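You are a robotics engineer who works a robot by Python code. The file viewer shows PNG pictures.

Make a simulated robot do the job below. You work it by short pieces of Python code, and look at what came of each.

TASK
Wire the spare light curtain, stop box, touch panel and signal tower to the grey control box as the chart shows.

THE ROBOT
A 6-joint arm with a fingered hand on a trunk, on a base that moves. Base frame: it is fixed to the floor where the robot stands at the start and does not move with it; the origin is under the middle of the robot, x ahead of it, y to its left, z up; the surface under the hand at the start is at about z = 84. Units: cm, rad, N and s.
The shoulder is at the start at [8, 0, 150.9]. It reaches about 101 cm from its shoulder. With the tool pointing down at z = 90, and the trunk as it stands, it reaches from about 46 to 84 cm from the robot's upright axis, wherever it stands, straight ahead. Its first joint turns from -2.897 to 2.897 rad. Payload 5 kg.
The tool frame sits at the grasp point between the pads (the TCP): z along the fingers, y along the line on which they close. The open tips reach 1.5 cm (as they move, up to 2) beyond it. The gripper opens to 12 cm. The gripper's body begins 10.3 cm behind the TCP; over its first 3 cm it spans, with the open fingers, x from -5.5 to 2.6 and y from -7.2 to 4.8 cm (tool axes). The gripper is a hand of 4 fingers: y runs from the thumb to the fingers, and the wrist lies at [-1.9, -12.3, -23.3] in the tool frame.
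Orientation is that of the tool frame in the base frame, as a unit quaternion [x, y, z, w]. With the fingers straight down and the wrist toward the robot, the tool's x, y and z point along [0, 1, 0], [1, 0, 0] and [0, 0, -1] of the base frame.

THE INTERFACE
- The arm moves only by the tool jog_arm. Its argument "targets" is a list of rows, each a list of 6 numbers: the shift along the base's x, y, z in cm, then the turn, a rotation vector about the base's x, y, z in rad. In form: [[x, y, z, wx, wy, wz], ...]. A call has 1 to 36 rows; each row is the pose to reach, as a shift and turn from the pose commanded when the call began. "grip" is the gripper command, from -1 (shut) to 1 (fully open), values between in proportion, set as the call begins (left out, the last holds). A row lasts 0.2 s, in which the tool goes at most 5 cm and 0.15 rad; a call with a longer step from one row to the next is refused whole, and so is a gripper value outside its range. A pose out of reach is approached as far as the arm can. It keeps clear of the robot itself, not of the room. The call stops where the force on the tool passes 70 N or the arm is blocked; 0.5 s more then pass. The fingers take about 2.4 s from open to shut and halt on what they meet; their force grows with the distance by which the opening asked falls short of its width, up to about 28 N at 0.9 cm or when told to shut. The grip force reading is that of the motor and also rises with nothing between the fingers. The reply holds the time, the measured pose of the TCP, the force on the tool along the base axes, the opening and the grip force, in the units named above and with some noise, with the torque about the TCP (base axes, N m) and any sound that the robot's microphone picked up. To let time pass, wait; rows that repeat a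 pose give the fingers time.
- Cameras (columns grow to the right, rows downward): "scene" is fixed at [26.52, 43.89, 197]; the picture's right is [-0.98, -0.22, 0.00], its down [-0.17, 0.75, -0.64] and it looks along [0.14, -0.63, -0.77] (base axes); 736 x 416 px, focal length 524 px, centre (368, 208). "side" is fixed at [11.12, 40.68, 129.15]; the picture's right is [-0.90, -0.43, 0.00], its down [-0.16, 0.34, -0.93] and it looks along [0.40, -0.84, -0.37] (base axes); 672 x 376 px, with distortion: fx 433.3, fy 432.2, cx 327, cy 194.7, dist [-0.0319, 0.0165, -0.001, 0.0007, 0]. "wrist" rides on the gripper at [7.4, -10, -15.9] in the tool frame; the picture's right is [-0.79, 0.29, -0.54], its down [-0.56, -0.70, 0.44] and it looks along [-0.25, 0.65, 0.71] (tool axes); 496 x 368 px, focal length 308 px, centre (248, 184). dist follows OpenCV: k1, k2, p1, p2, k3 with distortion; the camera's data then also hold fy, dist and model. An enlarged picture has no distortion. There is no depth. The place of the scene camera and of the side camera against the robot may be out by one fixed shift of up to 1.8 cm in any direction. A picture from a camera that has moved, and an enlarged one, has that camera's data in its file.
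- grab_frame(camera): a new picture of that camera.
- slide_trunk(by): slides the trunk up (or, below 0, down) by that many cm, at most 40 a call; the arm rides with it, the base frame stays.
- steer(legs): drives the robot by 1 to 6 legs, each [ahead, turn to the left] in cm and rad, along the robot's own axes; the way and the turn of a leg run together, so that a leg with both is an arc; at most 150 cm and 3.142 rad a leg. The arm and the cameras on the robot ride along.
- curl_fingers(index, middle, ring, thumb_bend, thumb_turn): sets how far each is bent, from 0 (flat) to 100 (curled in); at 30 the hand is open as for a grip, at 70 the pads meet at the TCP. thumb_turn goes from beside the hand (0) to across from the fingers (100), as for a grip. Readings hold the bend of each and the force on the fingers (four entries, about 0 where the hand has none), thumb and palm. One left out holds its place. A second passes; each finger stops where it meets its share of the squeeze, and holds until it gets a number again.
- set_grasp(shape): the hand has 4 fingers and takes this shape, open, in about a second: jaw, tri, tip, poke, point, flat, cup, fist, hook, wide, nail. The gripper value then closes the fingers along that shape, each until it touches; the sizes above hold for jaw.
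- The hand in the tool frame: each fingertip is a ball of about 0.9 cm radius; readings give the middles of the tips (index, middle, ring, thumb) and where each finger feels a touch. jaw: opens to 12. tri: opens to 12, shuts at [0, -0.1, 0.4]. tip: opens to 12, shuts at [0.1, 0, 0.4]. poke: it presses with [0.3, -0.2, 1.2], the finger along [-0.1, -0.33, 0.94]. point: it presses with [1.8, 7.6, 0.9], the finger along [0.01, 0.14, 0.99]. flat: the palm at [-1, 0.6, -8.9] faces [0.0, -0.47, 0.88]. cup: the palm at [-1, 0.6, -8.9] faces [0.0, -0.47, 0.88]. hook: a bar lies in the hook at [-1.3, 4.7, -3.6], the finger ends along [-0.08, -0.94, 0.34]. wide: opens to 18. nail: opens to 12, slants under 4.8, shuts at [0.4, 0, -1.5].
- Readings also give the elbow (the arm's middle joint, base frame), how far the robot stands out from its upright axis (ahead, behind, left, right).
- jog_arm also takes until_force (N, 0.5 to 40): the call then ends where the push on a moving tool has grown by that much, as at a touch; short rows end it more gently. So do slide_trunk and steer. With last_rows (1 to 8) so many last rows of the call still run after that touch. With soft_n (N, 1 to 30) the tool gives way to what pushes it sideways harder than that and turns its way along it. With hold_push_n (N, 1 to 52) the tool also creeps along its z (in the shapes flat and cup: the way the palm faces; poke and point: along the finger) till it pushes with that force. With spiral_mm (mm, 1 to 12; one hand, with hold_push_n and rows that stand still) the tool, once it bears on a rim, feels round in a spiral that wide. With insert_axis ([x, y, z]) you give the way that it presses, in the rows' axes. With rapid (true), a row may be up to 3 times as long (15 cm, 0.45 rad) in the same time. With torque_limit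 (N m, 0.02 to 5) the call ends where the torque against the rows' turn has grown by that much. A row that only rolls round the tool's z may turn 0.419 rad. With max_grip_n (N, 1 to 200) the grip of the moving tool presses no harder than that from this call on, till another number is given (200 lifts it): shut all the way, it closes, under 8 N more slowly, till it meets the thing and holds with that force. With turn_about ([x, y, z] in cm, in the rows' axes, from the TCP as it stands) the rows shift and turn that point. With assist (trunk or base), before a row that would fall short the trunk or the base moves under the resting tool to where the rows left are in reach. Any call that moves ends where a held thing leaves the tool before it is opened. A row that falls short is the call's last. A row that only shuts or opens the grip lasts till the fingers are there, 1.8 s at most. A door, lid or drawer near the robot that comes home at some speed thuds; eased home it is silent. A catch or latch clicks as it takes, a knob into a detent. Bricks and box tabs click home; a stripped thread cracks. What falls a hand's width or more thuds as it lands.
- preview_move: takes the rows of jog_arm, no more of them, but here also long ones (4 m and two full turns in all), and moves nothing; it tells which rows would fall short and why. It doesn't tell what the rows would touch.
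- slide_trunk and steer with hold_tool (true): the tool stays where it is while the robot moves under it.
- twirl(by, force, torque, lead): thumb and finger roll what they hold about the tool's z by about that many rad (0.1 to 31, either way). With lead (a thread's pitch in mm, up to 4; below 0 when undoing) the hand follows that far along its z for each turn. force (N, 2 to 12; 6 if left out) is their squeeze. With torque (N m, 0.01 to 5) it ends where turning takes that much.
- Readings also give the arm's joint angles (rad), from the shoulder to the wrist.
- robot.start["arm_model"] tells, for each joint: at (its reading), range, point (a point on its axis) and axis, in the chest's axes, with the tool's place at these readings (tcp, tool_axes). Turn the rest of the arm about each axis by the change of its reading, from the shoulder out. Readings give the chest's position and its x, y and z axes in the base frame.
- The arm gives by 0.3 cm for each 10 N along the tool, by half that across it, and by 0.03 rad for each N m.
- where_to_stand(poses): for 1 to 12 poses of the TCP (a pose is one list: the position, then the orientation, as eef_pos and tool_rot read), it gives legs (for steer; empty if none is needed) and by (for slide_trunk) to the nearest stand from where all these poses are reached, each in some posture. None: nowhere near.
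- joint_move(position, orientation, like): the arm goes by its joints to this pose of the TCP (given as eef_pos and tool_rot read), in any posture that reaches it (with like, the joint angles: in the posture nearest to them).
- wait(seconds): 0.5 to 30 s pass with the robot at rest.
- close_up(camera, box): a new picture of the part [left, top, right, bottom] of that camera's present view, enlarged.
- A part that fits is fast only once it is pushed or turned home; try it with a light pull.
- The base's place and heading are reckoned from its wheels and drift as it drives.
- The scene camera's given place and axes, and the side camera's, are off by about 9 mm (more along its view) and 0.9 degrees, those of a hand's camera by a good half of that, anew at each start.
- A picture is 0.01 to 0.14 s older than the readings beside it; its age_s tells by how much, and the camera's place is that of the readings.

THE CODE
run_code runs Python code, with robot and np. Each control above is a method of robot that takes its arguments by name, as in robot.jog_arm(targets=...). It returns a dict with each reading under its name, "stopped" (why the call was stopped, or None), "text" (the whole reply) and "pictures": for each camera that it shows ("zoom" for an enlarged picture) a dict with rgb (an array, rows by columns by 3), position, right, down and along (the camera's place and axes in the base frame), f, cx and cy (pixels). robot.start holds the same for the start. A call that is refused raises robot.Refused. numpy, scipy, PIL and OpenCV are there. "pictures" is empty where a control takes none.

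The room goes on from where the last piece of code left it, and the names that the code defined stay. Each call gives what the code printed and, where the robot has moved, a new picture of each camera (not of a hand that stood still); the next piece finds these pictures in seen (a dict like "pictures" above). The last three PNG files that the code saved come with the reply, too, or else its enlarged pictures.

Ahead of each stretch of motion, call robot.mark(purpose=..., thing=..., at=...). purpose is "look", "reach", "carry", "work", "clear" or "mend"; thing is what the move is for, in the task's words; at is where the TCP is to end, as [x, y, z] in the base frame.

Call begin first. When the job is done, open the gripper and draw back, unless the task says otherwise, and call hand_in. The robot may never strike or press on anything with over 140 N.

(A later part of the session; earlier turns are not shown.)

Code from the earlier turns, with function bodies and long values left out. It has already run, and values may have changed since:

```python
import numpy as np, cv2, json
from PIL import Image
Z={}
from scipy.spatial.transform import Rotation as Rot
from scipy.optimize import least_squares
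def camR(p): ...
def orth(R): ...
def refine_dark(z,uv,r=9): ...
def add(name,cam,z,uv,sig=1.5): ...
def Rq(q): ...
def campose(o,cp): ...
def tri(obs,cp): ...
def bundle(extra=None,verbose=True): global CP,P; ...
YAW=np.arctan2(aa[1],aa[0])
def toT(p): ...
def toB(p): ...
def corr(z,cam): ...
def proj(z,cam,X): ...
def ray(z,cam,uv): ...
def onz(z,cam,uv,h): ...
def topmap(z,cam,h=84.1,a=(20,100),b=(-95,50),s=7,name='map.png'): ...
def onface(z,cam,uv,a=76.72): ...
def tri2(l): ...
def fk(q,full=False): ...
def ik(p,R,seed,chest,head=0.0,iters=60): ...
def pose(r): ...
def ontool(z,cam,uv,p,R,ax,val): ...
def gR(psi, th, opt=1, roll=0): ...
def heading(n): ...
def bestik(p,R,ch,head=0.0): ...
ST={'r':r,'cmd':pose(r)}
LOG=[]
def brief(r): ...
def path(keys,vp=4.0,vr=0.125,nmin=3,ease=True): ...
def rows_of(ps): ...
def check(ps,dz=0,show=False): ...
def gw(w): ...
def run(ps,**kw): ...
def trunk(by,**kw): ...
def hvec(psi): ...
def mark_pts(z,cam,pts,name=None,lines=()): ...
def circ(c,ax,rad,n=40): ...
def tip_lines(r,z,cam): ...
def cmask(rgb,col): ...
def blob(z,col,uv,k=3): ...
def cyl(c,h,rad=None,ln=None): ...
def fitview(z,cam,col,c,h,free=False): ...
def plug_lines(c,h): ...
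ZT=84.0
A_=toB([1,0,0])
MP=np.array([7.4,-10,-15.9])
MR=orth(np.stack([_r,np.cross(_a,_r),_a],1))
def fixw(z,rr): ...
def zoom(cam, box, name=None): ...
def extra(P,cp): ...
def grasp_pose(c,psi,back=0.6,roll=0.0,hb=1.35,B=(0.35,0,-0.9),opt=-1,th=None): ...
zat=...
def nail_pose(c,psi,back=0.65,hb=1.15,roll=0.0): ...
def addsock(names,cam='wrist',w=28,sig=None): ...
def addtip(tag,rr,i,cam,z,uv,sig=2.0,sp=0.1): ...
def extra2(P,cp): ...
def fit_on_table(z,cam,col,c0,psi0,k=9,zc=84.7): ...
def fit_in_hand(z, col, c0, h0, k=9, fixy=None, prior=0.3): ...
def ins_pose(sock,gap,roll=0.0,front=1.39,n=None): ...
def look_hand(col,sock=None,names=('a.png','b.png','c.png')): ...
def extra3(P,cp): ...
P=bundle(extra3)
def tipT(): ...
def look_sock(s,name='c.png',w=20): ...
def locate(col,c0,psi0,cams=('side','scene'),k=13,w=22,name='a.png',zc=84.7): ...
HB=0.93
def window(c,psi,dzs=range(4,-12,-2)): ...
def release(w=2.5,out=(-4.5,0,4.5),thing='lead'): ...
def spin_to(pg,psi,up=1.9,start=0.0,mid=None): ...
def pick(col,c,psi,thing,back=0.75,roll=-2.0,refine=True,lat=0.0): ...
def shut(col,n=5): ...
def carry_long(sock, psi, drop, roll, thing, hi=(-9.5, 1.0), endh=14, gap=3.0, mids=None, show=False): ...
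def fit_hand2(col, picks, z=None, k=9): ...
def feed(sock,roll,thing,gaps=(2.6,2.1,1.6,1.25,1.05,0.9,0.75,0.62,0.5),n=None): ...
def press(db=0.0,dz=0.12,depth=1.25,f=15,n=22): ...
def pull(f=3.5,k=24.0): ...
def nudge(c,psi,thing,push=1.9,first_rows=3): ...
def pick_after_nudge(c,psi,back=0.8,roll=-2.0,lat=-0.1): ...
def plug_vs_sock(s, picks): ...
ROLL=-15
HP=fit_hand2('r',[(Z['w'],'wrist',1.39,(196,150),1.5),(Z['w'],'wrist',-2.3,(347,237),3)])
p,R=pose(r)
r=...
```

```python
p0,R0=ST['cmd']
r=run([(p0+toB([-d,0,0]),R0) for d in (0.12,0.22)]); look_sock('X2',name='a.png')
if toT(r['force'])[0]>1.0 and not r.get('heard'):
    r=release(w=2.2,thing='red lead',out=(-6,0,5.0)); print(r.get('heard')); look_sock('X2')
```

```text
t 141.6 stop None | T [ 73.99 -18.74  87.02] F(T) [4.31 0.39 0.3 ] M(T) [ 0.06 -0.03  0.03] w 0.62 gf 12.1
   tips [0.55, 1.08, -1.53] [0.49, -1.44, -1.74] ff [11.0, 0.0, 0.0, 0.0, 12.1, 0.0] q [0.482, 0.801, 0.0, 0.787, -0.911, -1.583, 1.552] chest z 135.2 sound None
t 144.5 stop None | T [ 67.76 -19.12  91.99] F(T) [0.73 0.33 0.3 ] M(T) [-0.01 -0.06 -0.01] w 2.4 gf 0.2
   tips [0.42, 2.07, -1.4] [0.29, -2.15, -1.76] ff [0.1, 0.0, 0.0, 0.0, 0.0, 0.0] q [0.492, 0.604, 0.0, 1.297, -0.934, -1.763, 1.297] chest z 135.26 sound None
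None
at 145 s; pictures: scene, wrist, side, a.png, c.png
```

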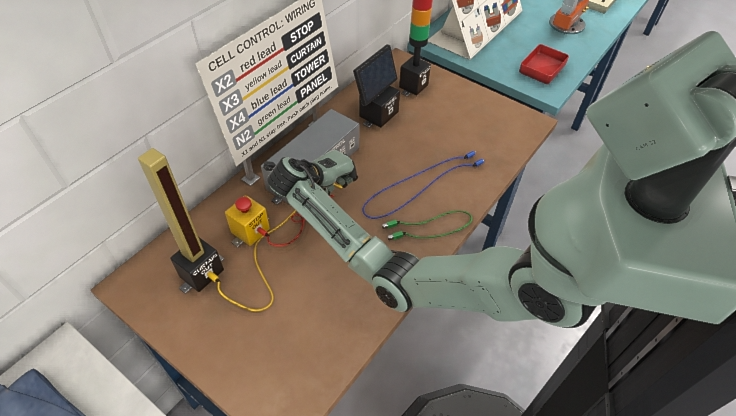

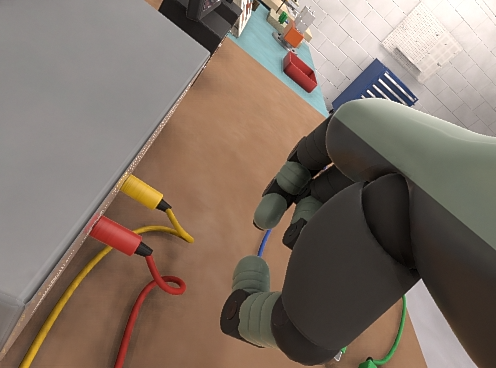

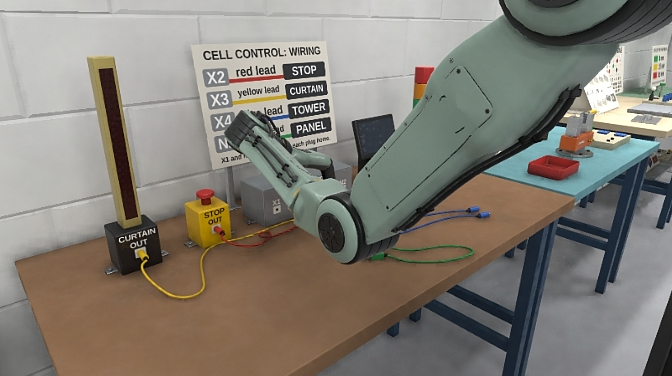

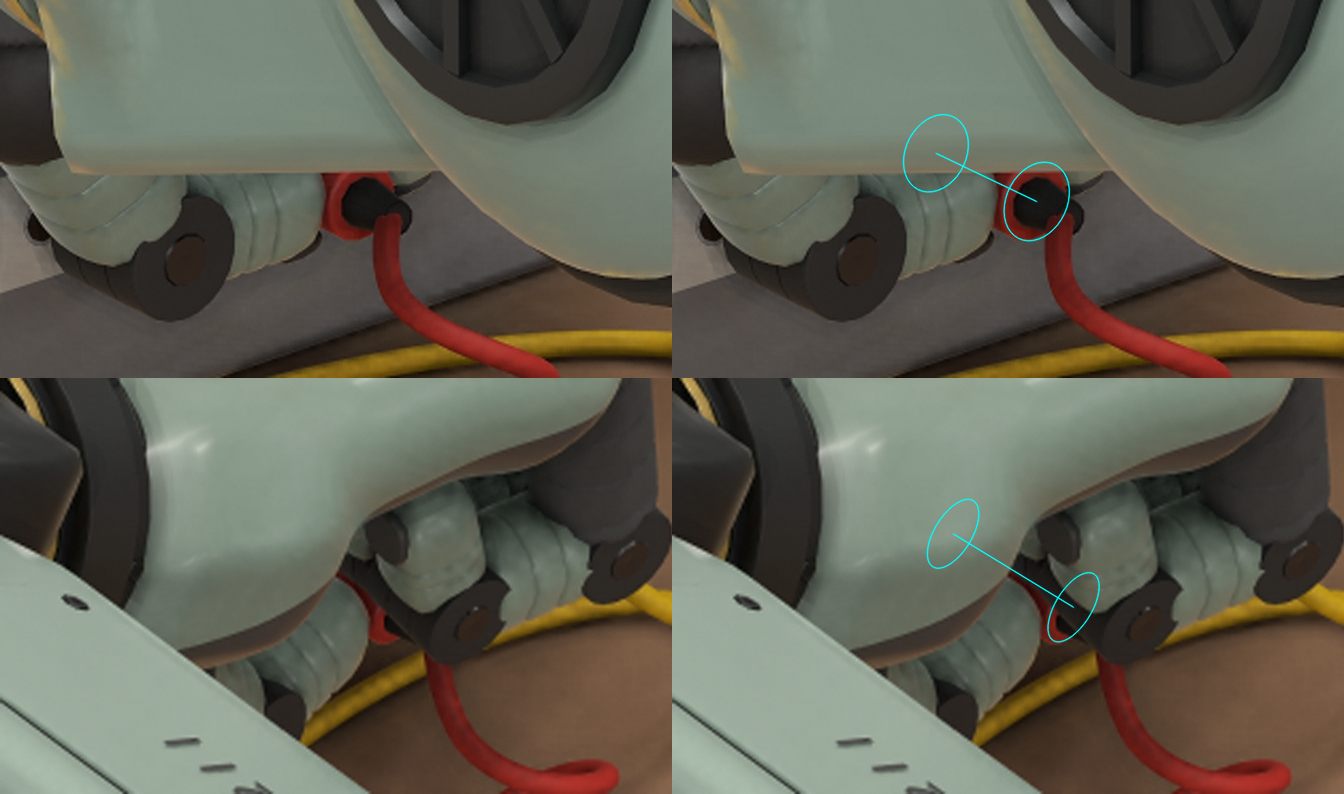

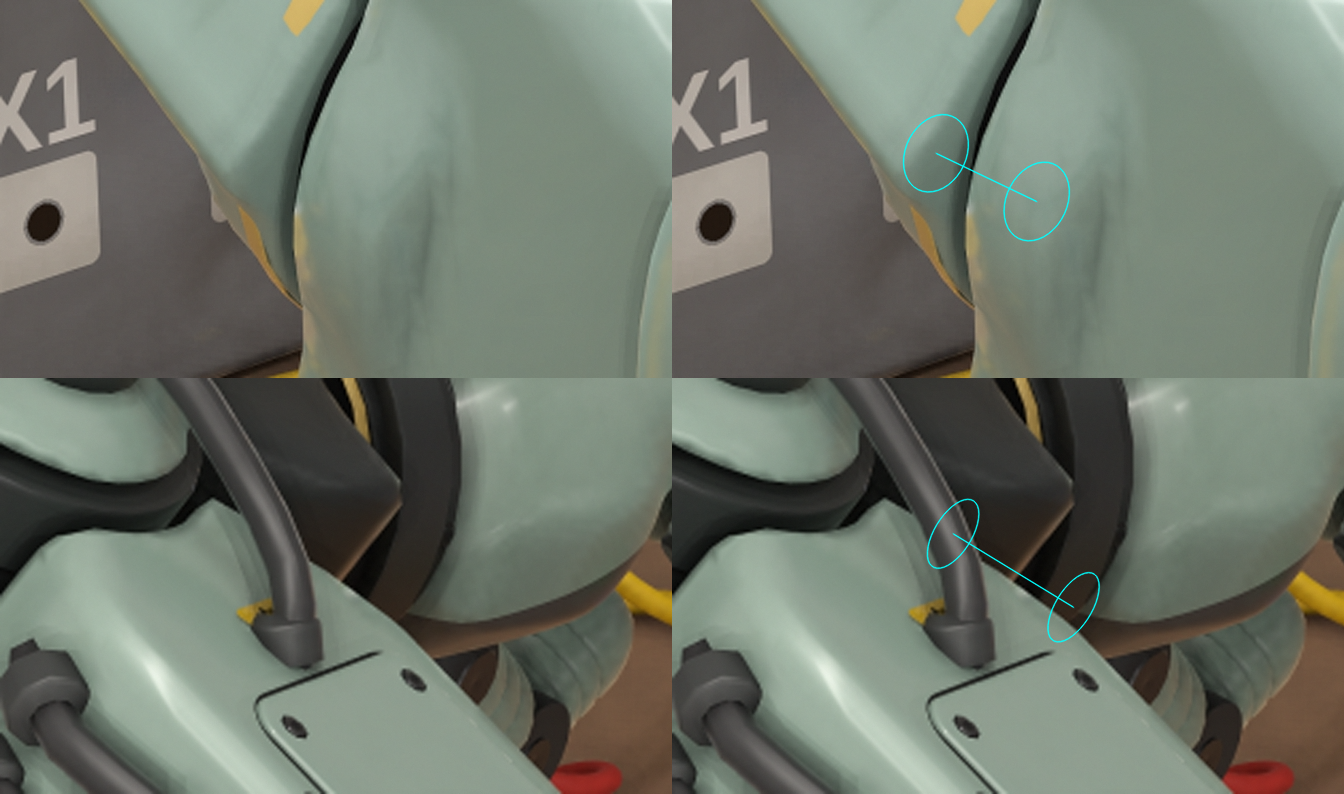

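```python
zoom('scene',[380,200,736,416],'a.png')
Z['s_pt']=zoom('side',[320,55,500,185],'b.png')
zoom('side',[380,180,672,376],'c.png')
print(ST['r']['stands out'],ST['r']['robot x, y, heading'])
z0=robot.start['pictures']['scene']
for uv in [(405,413),(420,396),(458,385),(498,394),(520,410)]: print(uv,onz(z0,'scene',uv,25),onz(z0,'scene',uv,35))
print('leg foot',toT(onz(z0,'scene',(485,262),0)))
```

```text
[69.9, 29.6, 33.8, 50.8] [0.18, 0.12, 0.0]
(405, 413) [ 24.78 -12.28  25.  ] [24.85 -9.   35.  ]
(420, 396) [ 21.   -18.83  25.  ] [ 21.3  -15.17  35.  ]
(458, 385) [  9.27 -25.45  25.  ] [ 10.24 -21.41  35.  ]
(498, 394) [ -4.01 -25.59  25.  ] [ -2.27 -21.54  35.  ]
(520, 410) [-11.39 -22.04  25.  ] [ -9.22 -18.2   35.  ]
leg foot [ 40.23 -85.27   0.  ]
at 145 s; pictures: a.png, b.png, c.png
```

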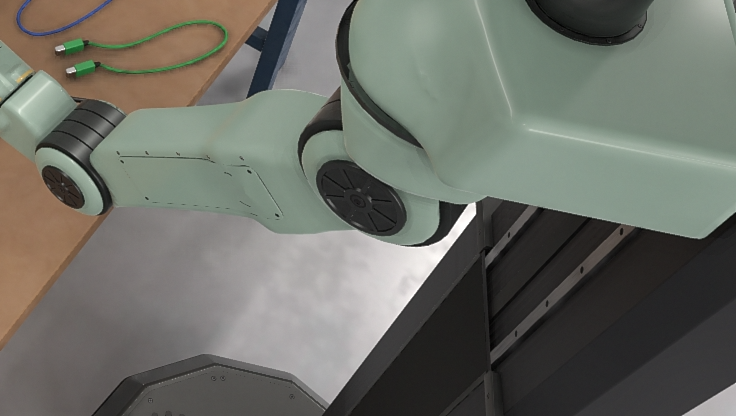

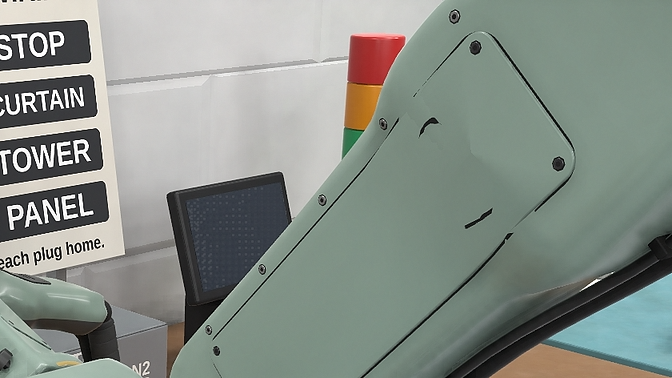

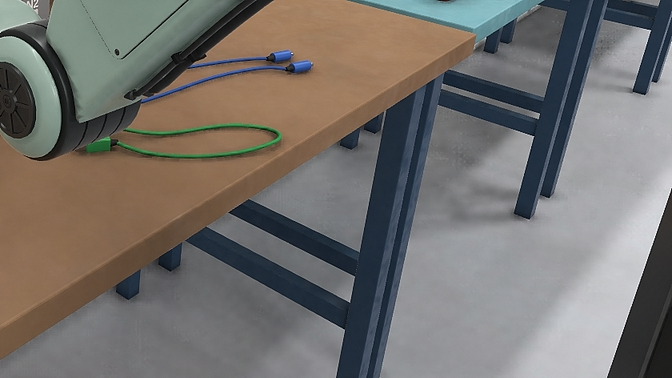

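```python
for n,(us,uc) in dict(TL=((148,47),(132,78)),BL=((180,207),(188,261)),BR=((328,168),(346,124)),baseTFL=((246,216),(266,265)),baseTFR=((334,193),(361,187)),towTFL=((421,171),(460,98)),towTFR=((477,152),(521,46)),pole=((414,150),(444,52))).items():
    X,e=tri2([(Z['s_pan'],'side',us),(Z['c_pan'],'scene',uc)]); print(n,toT(X),e)
for uv in [(384,45),(461,45),(422,53)]: print('lamp',onface(Z['s_pan'],'side',uv,80.3))
print('TR',onface(Z['s_pan'],'side',(298,17),83.5))
cBA,psBA=locate('b',P['bAc'],-110,cams=('scene',),k=25,name='a.png'); cBB,psBB=locate('b',P['bBc'],-110,cams=('scene',),k=25,name='b.png')
def evalstand(S,hd=-66):
    H=np.radians(hd)+YAW; base=toB([S[0],S[1],0])-8*np.array([np.cos(H),np.sin(H),0]); print('S',S,'base',toT(base))
    def one(name,pp,RR,dzs):
        out=[]
        for dz in dzs:
            best=None
            for j7 in (-2.5,1.2,2.6):
                d=pp-toB([S[0],S[1],0]); j1=-(np.arctan2(d[1],d[0])-H)
                q,e=ik(pp,RR,[j1,0.5,0,1.0,0,-1.6,j7],base+[0,0,150.96+dz],H,iters=120)
                if best is None or e<best[1]-0.02: best=(q,e)
            q,e=best; out.append('%d: %.1f(j1 %.2f j4 %.2f j6 %.2f j7 %.2f)'%(dz,e,q[0],q[3],q[5],q[6]))
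        print('  ',name,' '.join(out))
    one('bA',*nail_pose(cBA,psBA,0.8,HB),(4,0)); one('bA+4',*nail_pose(cBA,psBA,0.8,HB+4),(4,0)); one('bB',*nail_pose(cBB+toB([-1.5,0.5,0]),psBB,0.8,HB),(4,0))
    one('X4',*ins_pose(P['X4'],-0.7,18),(2,-4)); one('N2',*ins_pose(P['N2'],-0.7,5),(2,-4)); one('PAN',*ins_pose(P['PAN'],-0.7,5),(-2,-6)); one('TOW',*ins_pose(P['TOW'],-0.7,12),(-14,-20))
    one('g',*nail_pose(toB([48,-20,84.6]),57,0.8,HB),(2,-4))
evalstand((14,-31)); evalstand((17,-33))
```

```text
TL [ 84.62 -48.54 104.54] [1.1, 1.4]
BL [ 80.52 -48.3   93.65] [1.4, 1.7]
BR [ 80.79 -64.82  93.5 ] [0.1, 0.1]
baseTFL [ 77.05 -51.44  93.12] [0.4, 0.5]
baseTFR [ 76.83 -60.85  93.09] [0.1, 0.1]
towTFL [ 77.39 -72.3   92.62] [1.5, 1.8]
towTFR [ 76.94 -78.75  93.11] [0.2, 0.2]
pole [ 80.33 -74.95  93.27] [0.0, 0.0]
lamp [ 80.3  -70.08 102.47]
lamp [ 80.3  -80.09 101.14]
lamp [ 80.3  -74.99 101.18]
TR [ 83.5  -63.51 105.01]
plug [ 48.19 -58.38  84.7 ] -104.6 res 6.27
plug [ 44.44 -57.13  84.7 ] -106.5 res 6.24
S (14, -31) base [ 10.75 -23.69   0.  ]
   bA 4: 0.0(j1 -0.62 j4 0.73 j6 -1.86 j7 2.87) 0: 0.8(j1 -0.62 j4 0.95 j6 -2.01 j7 2.84)
   bA+4 4: 0.8(j1 -0.62 j4 0.95 j6 -2.01 j7 2.84) 0: 6.5(j1 -0.62 j4 1.12 j6 -2.01 j7 2.81)
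   bB 4: 0.0(j1 -0.59 j4 1.03 j6 -1.98 j7 2.85) 0: 4.4(j1 -0.59 j4 1.21 j6 -2.01 j7 2.82)
   X4 2: 0.0(j1 -1.29 j4 0.72 j6 -1.48 j7 1.80) -4: 0.0(j1 -1.29 j4 0.98 j6 -1.69 j7 1.73)
   N2 2: 0.0(j1 -1.23 j4 0.64 j6 -1.44 j7 1.81) -4: 0.0(j1 -1.23 j4 0.94 j6 -1.64 j7 1.68)
   PAN -2: 0.0(j1 -0.91 j4 0.72 j6 -1.36 j7 1.48) -6: 0.0(j1 -0.91 j4 0.90 j6 -1.48 j7 1.40)
   TOW -14: 0.0(j1 -0.60 j4 0.37 j6 -1.27 j7 1.16) -20: 0.0(j1 -0.60 j4 0.67 j6 -1.49 j7 1.06)
   g 2: 0.0(j1 -1.75 j4 1.77 j6 -1.28 j7 1.29) -4: 0.0(j1 -1.75 j4 1.96 j6 -1.43 j7 1.18)
S (17, -33) base [ 13.75 -25.69   0.  ]
   bA 4: 0.0(j1 -0.63 j4 0.95 j6 -1.95 j7 2.86) 0: 3.5(j1 -0.63 j4 1.14 j6 -2.01 j7 2.83)
   bA+4 4: 3.5(j1 -0.63 j4 1.14 j6 -2.01 j7 2.83) 0: 9.1(j1 -0.63 j4 1.29 j6 -2.01 j7 2.80)
   bB 4: 0.8(j1 -0.59 j4 1.19 j6 -2.01 j7 2.84) 0: 6.2(j1 -0.59 j4 1.35 j6 -2.01 j7 2.81)
   X4 2: 0.0(j1 -1.33 j4 0.91 j6 -1.58 j7 1.81) -4: 0.0(j1 -1.33 j4 1.13 j6 -1.76 j7 1.75)
   N2 2: 0.0(j1 -1.27 j4 0.87 j6 -1.55 j7 1.79) -4: 0.0(j1 -1.27 j4 1.11 j6 -1.72 j7 1.68)
   PAN -2: 0.0(j1 -0.93 j4 0.97 j6 -1.46 j7 1.44) -6: 0.0(j1 -0.93 j4 1.11 j6 -1.57 j7 1.37)
   TOW -14: 0.0(j1 -0.60 j4 0.83 j6 -1.49 j7 1.06) -20: 0.0(j1 -0.60 j4 0.98 j6 -1.63 j7 1.00)
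   g 2: 0.0(j1 -1.88 j4 1.79 j6 -1.36 j7 1.40) -4: 0.0(j1 -1.88 j4 1.98 j6 -1.50 j7 1.30)
at 145 s; pictures: a.png, b.png
```

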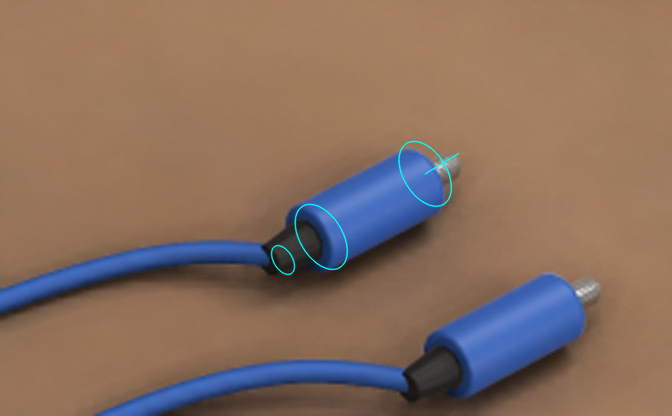

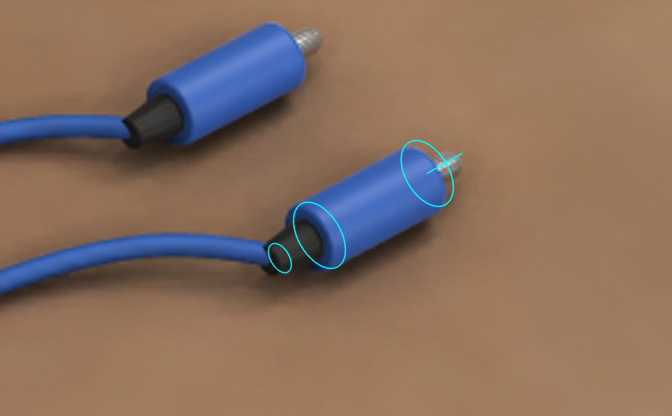

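```python
cBA,psBA=P['bAc'].copy(),heading('bA'); cBB,psBB=P['bBc'].copy(),heading('bB'); print(toT(cBA),psBA,toT(cBB),psBB)
pg,Rg=nail_pose(cBA,psBA,0.8,HB)
robot.mark(purpose='reach',thing='blue lead',at=pg.tolist())
r=trunk(20)
r=robot.steer(legs=[[0,-np.pi/2],[25,0]],hold_tool=True); ST['r']=r; LOG.append(r); ST['cmd']=pose(r); brief(r); print(r['text'])
```

```text
[ 48.21 -58.21  84.75] -107.77914970178871 [ 44.46 -56.94  84.75] -108.67121498082507
t 147.5 stop None | T [ 67.88 -19.16 111.88] F(T) [-0.01 -0.22  0.3 ] M(T) [0.01 0.01 0.  ] w 2.4 gf 0.0
   tips [0.42, 2.07, -1.4] [0.29, -2.15, -1.76] ff [0.0, 0.0, 0.1, 0.1, 0.0, 0.1] q [0.492, 0.607, 0.0, 1.29, -0.935, -1.763, 1.297] chest z 155.13 sound None
t 162.5 stop None | T [ 67.39 -20.19 112.09] F(T) [-0.38  0.6  -0.6 ] M(T) [0. 0. 0.] w 2.4 gf 0.1
   tips [0.42, 2.07, -1.4] [0.29, -2.15, -1.76] ff [0.0, 0.0, 0.0, 0.0, 0.1, 0.0] q [-1.365, 0.654, 0.0, 1.208, -0.967, -1.984, 1.506] chest z 155.24 sound None
time: 162.5
eef_pos: [53.35, -45.86, 112.09]
tool_rot: [0.961, -0.244, -0.036, 0.127]
force: [-0.1, 0.7, -0.6]
moment: [0.0, 0.0, 0.0]
gripper_width: 2.4
grasp_force: 0.1
shape: nail
bend: [72.0, 93.0, 95.0, 48.0, 100.0]
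finger forces: [0.0, 0.0, 0.0, 0.0, 0.1, 0.0]
fingertips: [[0.42, 2.07, -1.4], [-1.07, -0.5, -5.61], [-3.28, -0.82, -6.51], [0.29, -2.15, -1.76]]
joint angles: [-1.365, 0.654, 0.0, 1.208, -0.967, -1.984, 1.506]
elbow: [27.06, -22.59, 125.46]
trunk travel left (down, up): [-83.1, 0.9]
robot x, y, heading: [0.05, -9.07, -1.567]
stands out: [42.9, 29.6, 69.4, 33.8]
chest position: [0.18, -8.94, 155.24]
chest axes: [[0.0053, -1.0, 0.0006], [1.0, 0.0053, -0.0002], [0.0002, 0.0006, 1.0]]
cut short: leg 2
at 163 s; pictures: scene, wrist, side
```

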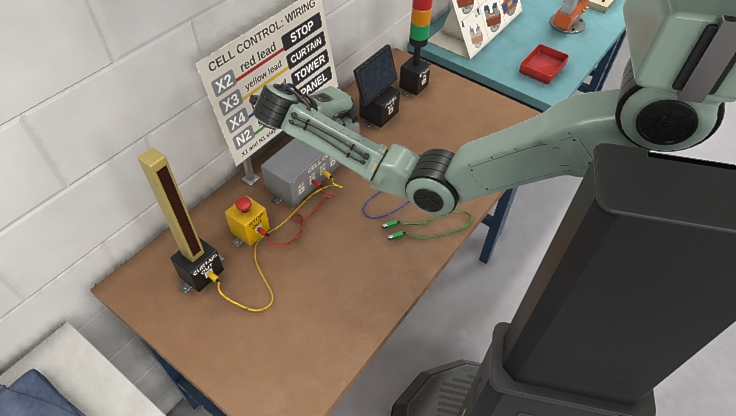

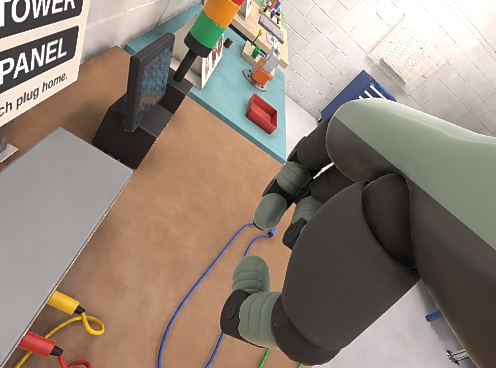

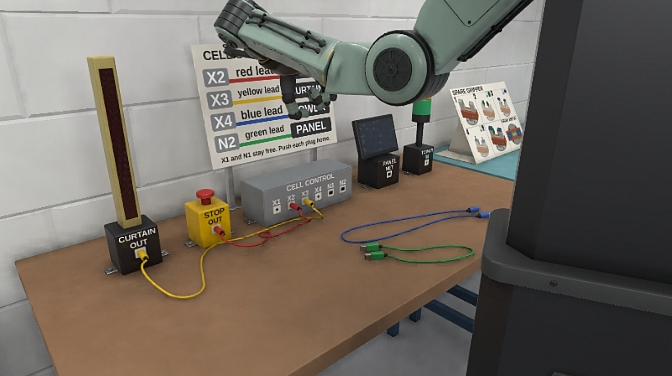

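```python
r=robot.steer(legs=[[15.8,0]]); ST['r']=r; LOG.append(r); ST['cmd']=pose(r); brief(r); print(r['text'])
z0=fixw(dict(robot.grab_frame(camera='wrist')['pictures']['wrist']),r)
im=mark_pts(z0,'wrist',[P[n] for n in ['PAN','TOW','N2','X4','bTFR','bAc','bBc','bAb','bBb','gAb','gBb']],None); Image.fromarray(im).resize((992,736),Image.LANCZOS).save('a.png')
p,R=pose(r)
Z['s']=zat('side',p+[0,0,3],45); mark_pts(Z['s'],'side',[],'b.png',tip_lines(r,Z['s'],'side'))
Z['c']=zat('scene',p+[0,0,3],45); mark_pts(Z['c'],'scene',[],'c.png',tip_lines(r,Z['c'],'scene'));
```

```text
t 164.2 stop None | T [ 73.64 -34.26 112.06] F(T) [-0.07  0.41 -0.1 ] M(T) [-0.05 -0.04  0.03] w 2.4 gf 0.0
   tips [0.42, 2.07, -1.4] [0.29, -2.15, -1.76] ff [0.1, 0.0, 0.0, 0.0, 0.1, 0.0] q [-1.365, 0.654, 0.0, 1.208, -0.967, -1.984, 1.506] chest z 155.06 sound None
time: 164.2
eef_pos: [53.33, -61.26, 112.06]
tool_rot: [0.961, -0.243, -0.036, 0.128]
force: [0.1, 0.4, -0.1]
moment: [-0.06, -0.02, 0.03]
gripper_width: 2.4
grasp_force: 0.0
shape: nail
bend: [72.0, 93.0, 95.0, 48.0, 100.0]
finger forces: [0.1, 0.0, 0.0, 0.0, 0.1, 0.0]
fingertips: [[0.42, 2.07, -1.4], [-1.07, -0.5, -5.61], [-3.28, -0.82, -6.51], [0.29, -2.15, -1.76]]
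joint angles: [-1.365, 0.654, 0.0, 1.208, -0.967, -1.984, 1.506]
elbow: [27.37, -38.19, 125.31]
trunk travel left (down, up): [-83.1, 0.9]
robot x, y, heading: [-0.1, -24.74, -1.566]
stands out: [42.7, 29.6, 69.4, 33.8]
chest position: [0.04, -24.15, 155.06]
chest axes: [[0.0049, -1.0, 0.0026], [1.0, 0.0049, -0.0002], [0.0002, 0.0026, 1.0]]
at 164 s; pictures: scene, wrist, side, a.png, b.png, c.png
```

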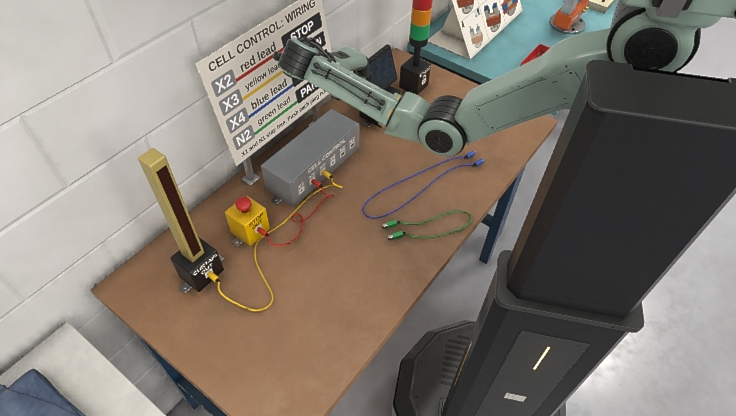

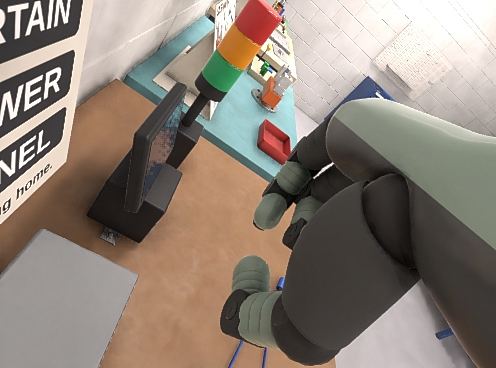

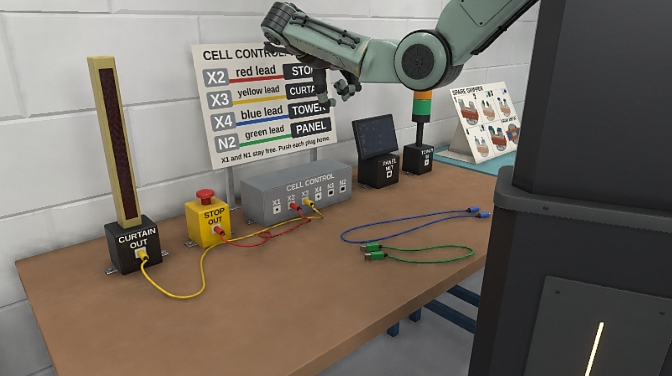

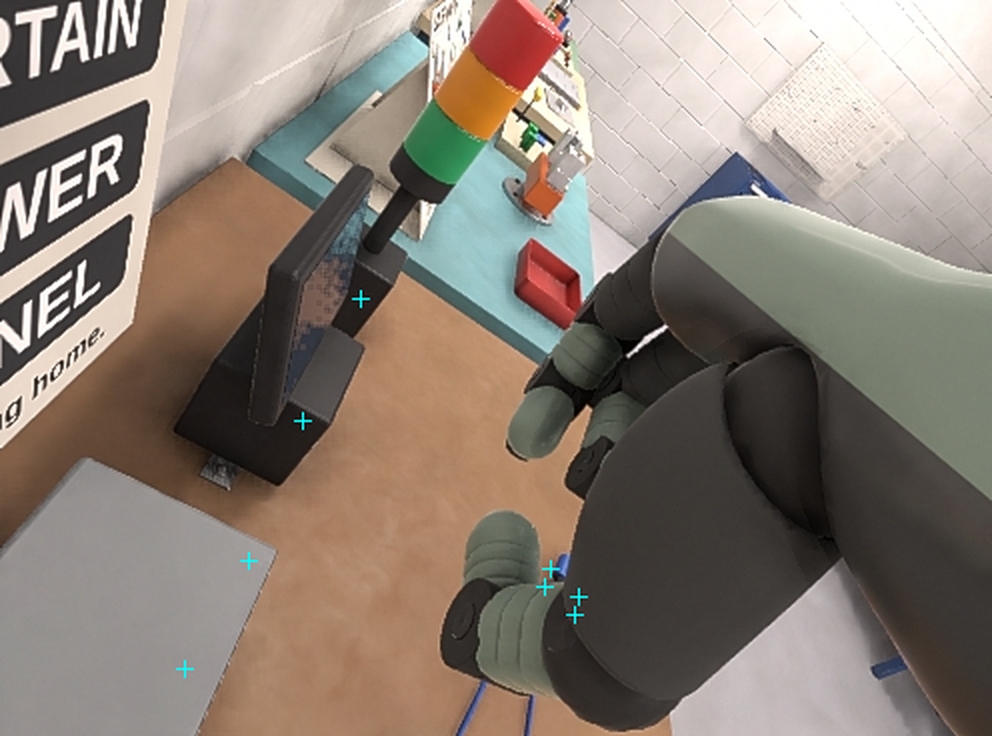

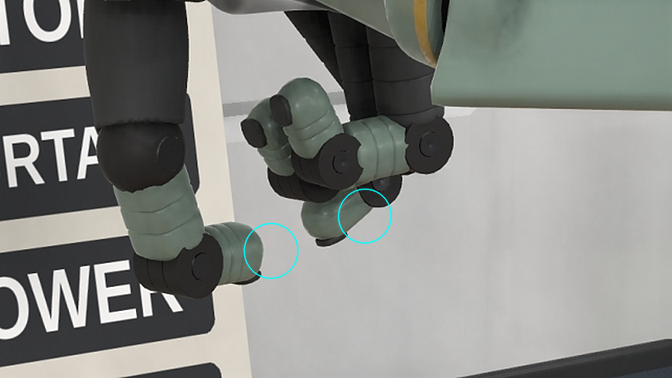

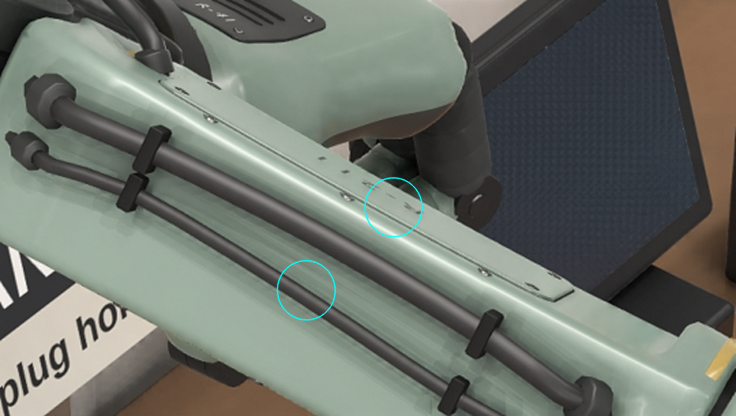

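```python
def rawpose(r): return np.array(r['eef_pos']),Rq(r['tool_rot'])
Z['w6']=zoom('wrist',[70,150,230,290],'a.png')
Z['s6']=zoom('side',[335,135,435,195]); Z['c6']=zoom('scene',[335,85,435,141])
Image.fromarray(np.vstack([Z['s6']['rgb'],Z['c6']['rgb'][:,:672]])).save('b.png')
Z['s']=zat('side',p+[0,0,2],28); mark_pts(Z['s'],'side',[],'c.png',tip_lines(r,Z['s'],'side'));
```

```text
at 164 s; pictures: a.png, b.png, c.png
```

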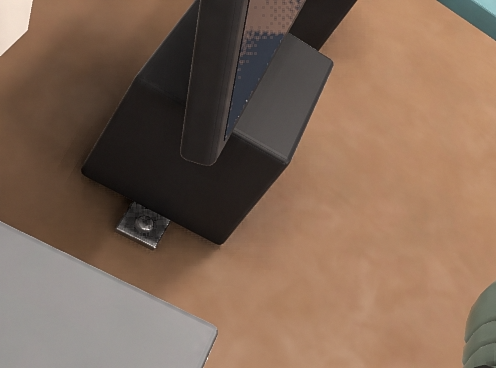

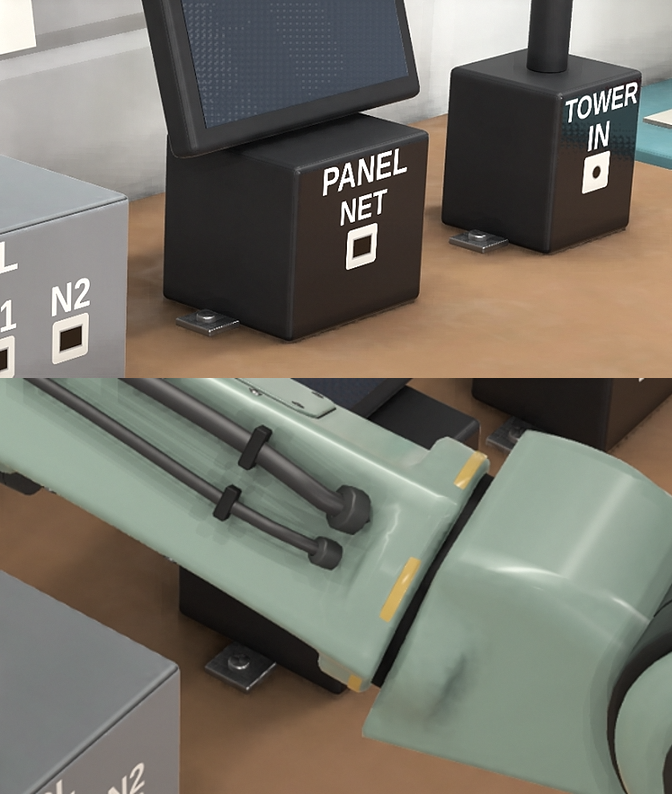

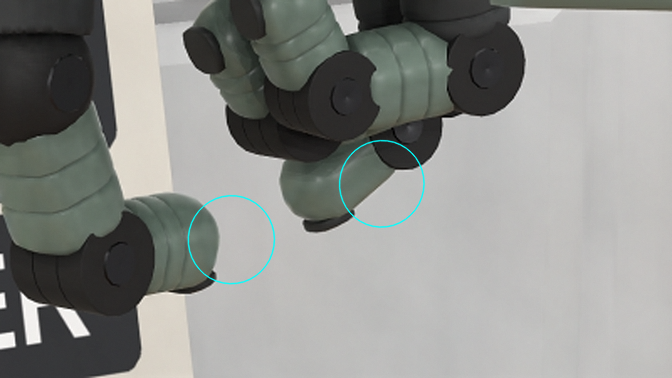

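```python
LM={}
LM['pscr'],e=tri2([(Z['s6'],'side',(206,315)),(Z['c6'],'scene',(238,282))]); print(toT(LM['pscr']),e)
LM['bTFR'],e=tri2([(Z['s6'],'side',(126,198)),(Z['c6'],'scene',(178,289))]); print(toT(LM['bTFR']),e)
LM['pTFL'],e=tri2([(Z['s6'],'side',(300,170)),(Z['c_pan'],'scene',(266,265))]); print(toT(LM['pTFL']),e)
LM['pTFR'],e=tri2([(Z['s6'],'side',(427,135)),(Z['c_pan'],'scene',(361,187))]); print(toT(LM['pTFR']),e)
DOBS=[]
def dw(X,z,uv,sig_cm=0.1): DOBS.append(('w',np.array(X),dict(f=z['f'],cx=z['cx'],cy=z['cy']),np.array(uv,float),rawpose(ST['r']),sig_cm))
def df(local,z,cam,uv,sig_cm=0.12): DOBS.append(('f',np.array(local),z,np.array(uv,float),rawpose(ST['r']),sig_cm,cam))
BC=np.array([0,-24.7,0]); DX=np.zeros(4)
def Dof(x): R=Rot.from_euler('z',x[2]/70).as_matrix(); return R,BC-R@BC+np.array([x[0],x[1],x[3]])
def solveD():
    global DX,DR,Dt
    def f(x,det=False):
        R,t=Dof(x); out=[]
        for o in DOBS:
            p,Rr=o[4]; p,Rr=R@p+t,R@Rr
            if o[0]=='w':
                z=dict(o[2]); z['position']=p+Rr@MP; M=Rr@MR; z['right'],z['down'],z['along']=M.T
                out.append((proj(z,'wrist',o[1])[0]-o[3])/z['f']*np.linalg.norm(o[1]-z['position'])/o[5])
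            else:
                X=p+Rr@o[1]; z=o[2]; out.append((proj(z,o[6],X)[0]-o[3])/z['f']*np.linalg.norm(X-z['position'])/o[5])
        if det: return [a*o[5] for a,o in zip(out,DOBS)]
        return np.r_[np.concatenate(out),x[0]/0.7,x[1]/0.7,x[2]/2.0,x[3]/0.08]
    s=least_squares(f,DX,loss='soft_l1',f_scale=2); DX=s.x; DR,Dt=Dof(DX)
    print('drift',DX[:2],'deg',np.degrees(DX[2]/70),'dz',DX[3],'res cm',np.array(f(DX,True)).round(2).tolist())
for n,uv in dict(pscr=(146,222),bTFR=(217,330),pTFL=(287,162),pTFR=(332,62)).items(): dw(LM[n],Z['w6'],uv,0.15)
df(r['fingertips'][3],Z['s'],'side',(175,239)); df(r['fingertips'][0],Z['s'],'side',(319,183))
solveD()
def pose(r):
    p,R=rawpose(r); return DR@p+Dt,DR@R
def rows_of(ps):
    p0,R0=ST['cmd']
    return [list(map(float,np.r_[DR.T@(p-p0),DR.T@Rot.from_matrix(R@R0.T).as_rotvec()])) for p,R in ps]
def chest(): return DR@np.array(ST['r']['chest position'])+Dt, ST['r']['robot x, y, heading'][2]+DX[2]/70
def check(ps,dz=0,show=False):
    q=np.array(ST['r']['joint angles']); ch,hd=chest(); ch=ch+[0,0,dz]; worst=0; Q=[]
    for p,R in ps:
        q,e=ik(p,R,q,ch,hd); worst=max(worst,e); Q.append(q)
        if show: print(toT(p),q,round(e,2))
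    Q=np.array(Q); print('rows',len(ps),'ik worst',round(worst,2),'q end',Q[-1],'min',Q.min(0),'max',Q.max(0))
    return worst
def redrift():
    global DR,Dt
    p,R=ST['cmd']; p,R=DR.T@(p-Dt),DR.T@R; solveD(); ST['cmd']=(DR@p+Dt,DR@R)
ST['cmd']=pose(r); print(toT(ST['cmd'][0]),toT(chest()[0]),np.degrees(chest()[1]-YAW))
psBA=-109
pg,Rg=nail_pose(cBA,psBA,0.35,HB); y=Rg[:,1]; base=pg.copy(); base[2]=ZT+1.1+0.45; top=base+y*(2.03-4.6)+[0,0,1.8]
keys=[(toB([64,-42,104]),gR(-25,0,1,-8)),(toB([54,-54,92.5]),gR(-75,0,1,0)),(top,Rg)]
ps=path(keys); check(ps,show=True)
```

```text
[ 81.44 -50.1   84.71] [0.3, 0.3]
[ 76.9  -39.98  93.96] [0.7, 0.7]
[ 77.21 -51.8   92.83] [1.1, 0.9]
[ 77.   -61.05  92.87] [0.8, 0.7]
drift [ 0.29 -0.71] deg 1.4316976842346671 dz -0.0029715593337145347 res cm [[-0.21, -0.01], [-0.05, 0.09], [-0.1, -0.17], [0.13, 0.19], [-0.13, 0.04], [-0.03, 0.03]]
[ 74.47 -33.21 112.06] [ 10.4  -22.59 155.06] -64.28535442217797
[ 73.53 -33.94 111.39] [-1.35  0.63  0.    1.24 -0.96 -2.    1.51] 0.0
[ 71.52 -35.51 109.96] [-1.32  0.59  0.    1.28 -0.94 -2.01  1.54] 0.73
[ 68.88 -37.63 108.03] [-1.28  0.53  0.    1.34 -0.91 -2.01  1.59] 2.02
[ 66.33 -39.8  106.04] [-1.23  0.49  0.    1.38 -0.86 -2.01  1.65] 3.07
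[ 63.95 -42.05 103.96] [-1.17  0.45  0.    1.39 -0.81 -2.01  1.72] 3.83
[ 62.17 -43.94 102.19] [-1.12  0.43  0.    1.38 -0.77 -2.01  1.82] 4.45
[ 60.51 -45.82 100.45] [-1.06  0.42  0.    1.35 -0.72 -2.01  1.92] 4.77
[ 58.98 -47.64  98.76] [-1.01  0.41  0.    1.32 -0.66 -2.01  2.01] 4.83
[ 57.57 -49.37  97.13] [-0.95  0.41  0.    1.28 -0.61 -2.01  2.11] 4.64
[ 56.31 -50.98  95.58] [-0.89  0.42  0.    1.24 -0.55 -2.01  2.21] 4.24
[ 55.18 -52.45  94.13] [-0.83  0.43  0.    1.19 -0.49 -2.01  2.3 ] 3.68
[ 54.2  -53.74  92.79] [-0.78  0.44  0.    1.13 -0.42 -2.01  2.4 ] 2.99
[ 53.34 -54.85  91.55] [-0.73  0.46  0.    1.06 -0.37 -2.01  2.5 ] 2.21
[ 52.56 -55.88  90.4 ] [-0.69  0.49  0.    0.98 -0.32 -2.01  2.6 ] 1.23
[ 51.86 -56.8   89.32] [-0.65  0.52  0.    0.89 -0.26 -2.01  2.7 ] 0.02
[ 51.27 -57.61  88.33] [-0.61  0.56  0.    0.8  -0.21 -1.97  2.8 ] 0.0
[ 50.92 -58.13  87.65] [-0.58  0.59  0.    0.72 -0.16 -1.94  2.88] 0.0
[ 50.78 -58.34  87.35] [-0.56  0.61  0.    0.68 -0.14 -1.92  2.91] 0.0
rows 18 ik worst 4.83 q end [-0.56  0.61  0.    0.68 -0.14 -1.92  2.91] min [-1.35  0.41  0.    0.68 -0.96 -2.01  1.51] max [-0.56  0.63  0.    1.39 -0.14 -1.92  2.91]
at 164 s; pictures: none, as the robot has not moved
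```

```python
keys=[(toB([67,-40,102.5]),gR(-15,0,1,0)),(toB([57,-51.5,92.5]),gR(-62,0,1,9)),(top,Rg)]
ps=path(keys)
if check(ps)<0.3:
    r=run(ps,grip=gw(7.3))
    Z['w']=zoom('wrist',[150,120,330,300]); im=mark_pts(Z['w'],'wrist',[],None,plug_lines(cBA,hvec(psBA))+plug_lines(cBB,hvec(psBA))+tip_lines(r,Z['w'],'wrist')); Image.fromarray(np.hstack([Z['w']['rgb'],im])).save('a.png')
    Z['s']=zat('side',cBA+[0,0,2],35); mark_pts(Z['s'],'side',[],'b.png',tip_lines(r,Z['s'],'side'))
    Z['c']=zat('scene',cBA+[0,0,2],35); mark_pts(Z['c'],'scene',[],'c.png',tip_lines(r,Z['c'],'scene'))
else: check(ps,show=True)
```

```text
rows 19 ik worst 0.0 q end [-0.56  0.61  0.    0.68 -0.14 -1.92  2.91] min [-1.35  0.36  0.    0.68 -0.95 -1.99  1.51] max [-0.56  0.63  0.    1.42 -0.14 -1.92  2.91]
t 168.6 stop None | T [ 50.95 -58.56  87.24] F(T) [-0.21  0.23  0.1 ] M(T) [-0.02  0.01 -0.03] w 7.14 gf 0.1
   tips [0.07, 4.6, 0.51] [0.01, -4.68, 0.3] ff [0.1, 0.1, 0.0, 0.1, 0.1, 0.1] q [-0.565, 0.602, 0.0, 0.681, -0.141, -1.911, 2.915] chest z 155.25 sound None
at 169 s; pictures: scene, wrist, side, a.png, b.png, c.png
```

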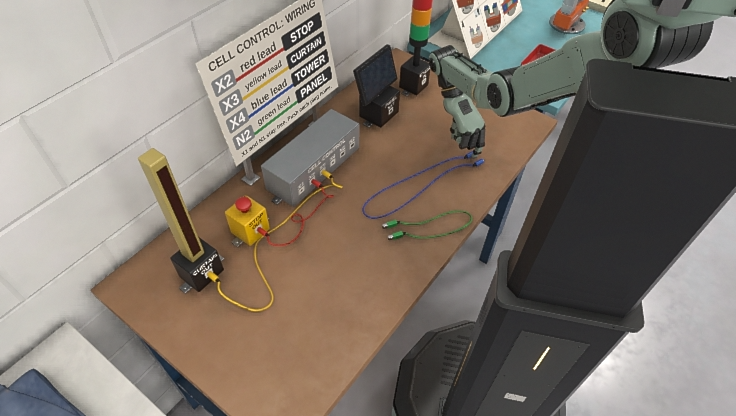

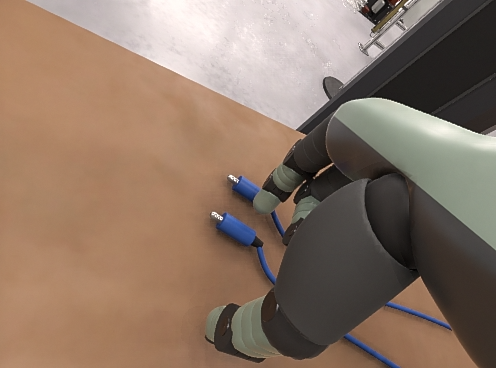

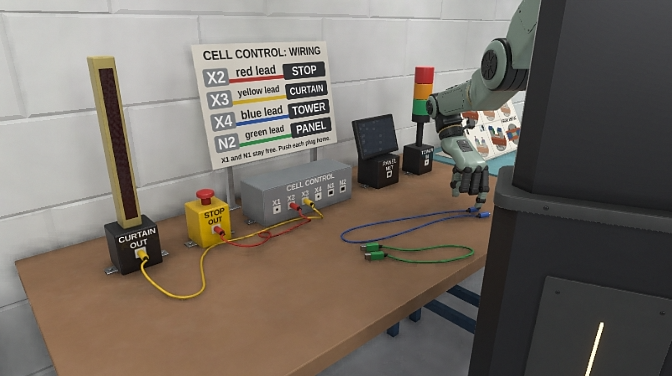

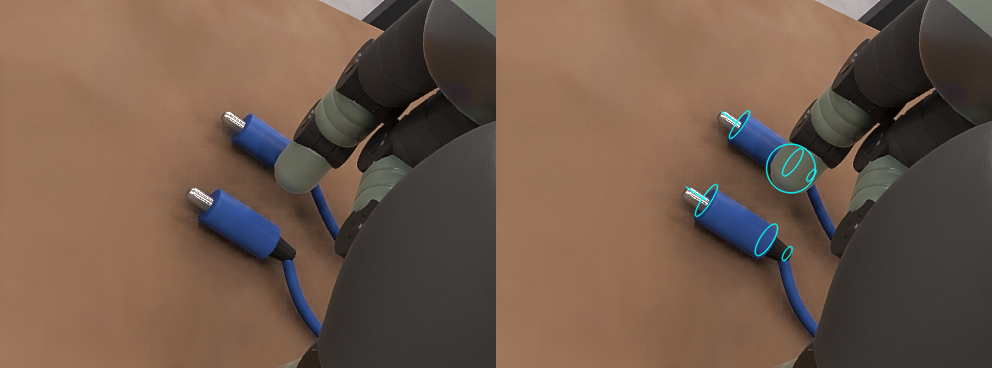

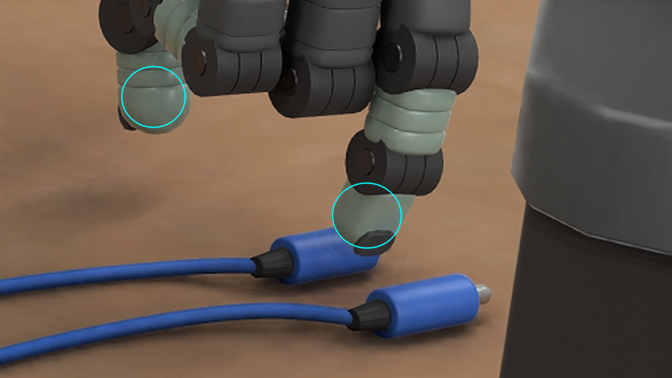

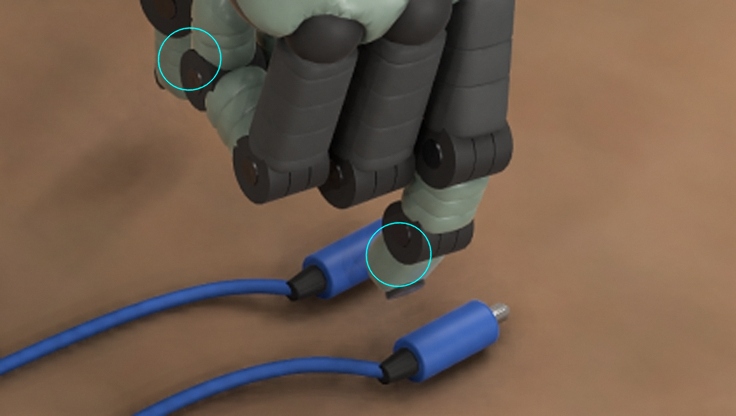

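```python
hB=hvec(psBA)
dw(cBA+1.39*hB,Z['w'],(211,205),0.08); dw(cBB+1.39*hB,Z['w'],(244,127),0.1); dw(cBA-2.35*hB,Z['w'],(293,255),0.12)
df(r['fingertips'][3],Z['s'],'side',(155,101)); df(r['fingertips'][0],Z['s'],'side',(367,217)); df(r['fingertips'][0],Z['c'],'scene',(401,260),0.15)
redrift()
ST['cmd']=((ST['cmd'][0]+pose(ST['r'])[0])/2,ST['cmd'][1])
r=nudge(cBA,psBA,'blue lead',first_rows=0)
if r['stopped'] is None:
    zat('scene',cBA,35,'b.png')
    hs=pick_after_nudge(cBA,psBA)
    if max(hs)<1.15: c,h=shut('b')
    else: Z['w']=zoom('wrist',[170,170,350,330],'a.png')
zat('scene',cBA,35,'c.png');
```

```text
drift [ 0.29 -0.65] deg 1.335050294829531 dz -0.032189438623880455 res cm [[-0.29, -0.02], [-0.11, 0.09], [-0.16, -0.2], [0.06, 0.15], [-0.07, 0.07], [0.03, 0.06], [-0.02, -0.11], [-0.01, -0.04], [-0.09, -0.02], [0.03, -0.07], [0.06, 0.01], [-0.01, -0.1]]
t 170.8 stop None | T [ 49.07 -57.81  85.67] F(T) [0.09 0.04 0.  ] M(T) [-0.01  0.01  0.  ] w 7.14 gf 0.0
   tips [0.07, 4.6, 0.51] [0.01, -4.68, 0.3] ff [0.1, 0.0, 0.0, 0.0, 0.1, 0.0] q [-0.56, 0.541, 0.0, 0.742, -0.147, -1.909, 2.908] chest z 155.25 sound None
t 173.7 stop stopped in row 11: the force on the tool changed by as much as was asked; the commanded pose now lies on the row's line, as far along as the tool got | T [ 48.62 -57.2   83.36] F(T) [-0.96  0.45  1.3 ] M(T) [-0.02 -0.02  0.  ] w 2.3 gf 0.1
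   tips [0.33, 2.13, -1.53] [0.31, -2.22, -1.71] ff [0.1, 0.0, 0.1, 0.0, 1.4, 0.0] q [-0.567, 0.623, 0.0, 0.503, -0.141, -1.792, 2.934] chest z 155.25 sound None
[None, None, None, [0.24, -2.26, -0.64]]
ball heights [np.float64(0.96), np.float64(0.99)]
t 175.2 stop None | T [ 48.64 -57.25  83.38] F(T) [-0.37 -0.16  0.7 ] M(T) [-0.01 -0.02  0.  ] w 1.05 gf 5.2
   tips [0.51, 1.2, -1.51] [0.22, -1.55, -1.68] ff [3.7, 0.1, 0.0, 0.0, 3.9, 0.0] q [-0.567, 0.628, 0.0, 0.49, -0.141, -1.785, 2.936] chest z 155.25 sound None
[[0.51, 0.53, -1.35], None, None, [0.32, -0.89, -1.36]]
in hand [ 1.09 -0.18 -1.46] [ 0.98 -0.13 -0.12] 0.4357071863412614
at 175 s; pictures: scene, wrist, side, b.png, a.png, c.png
```

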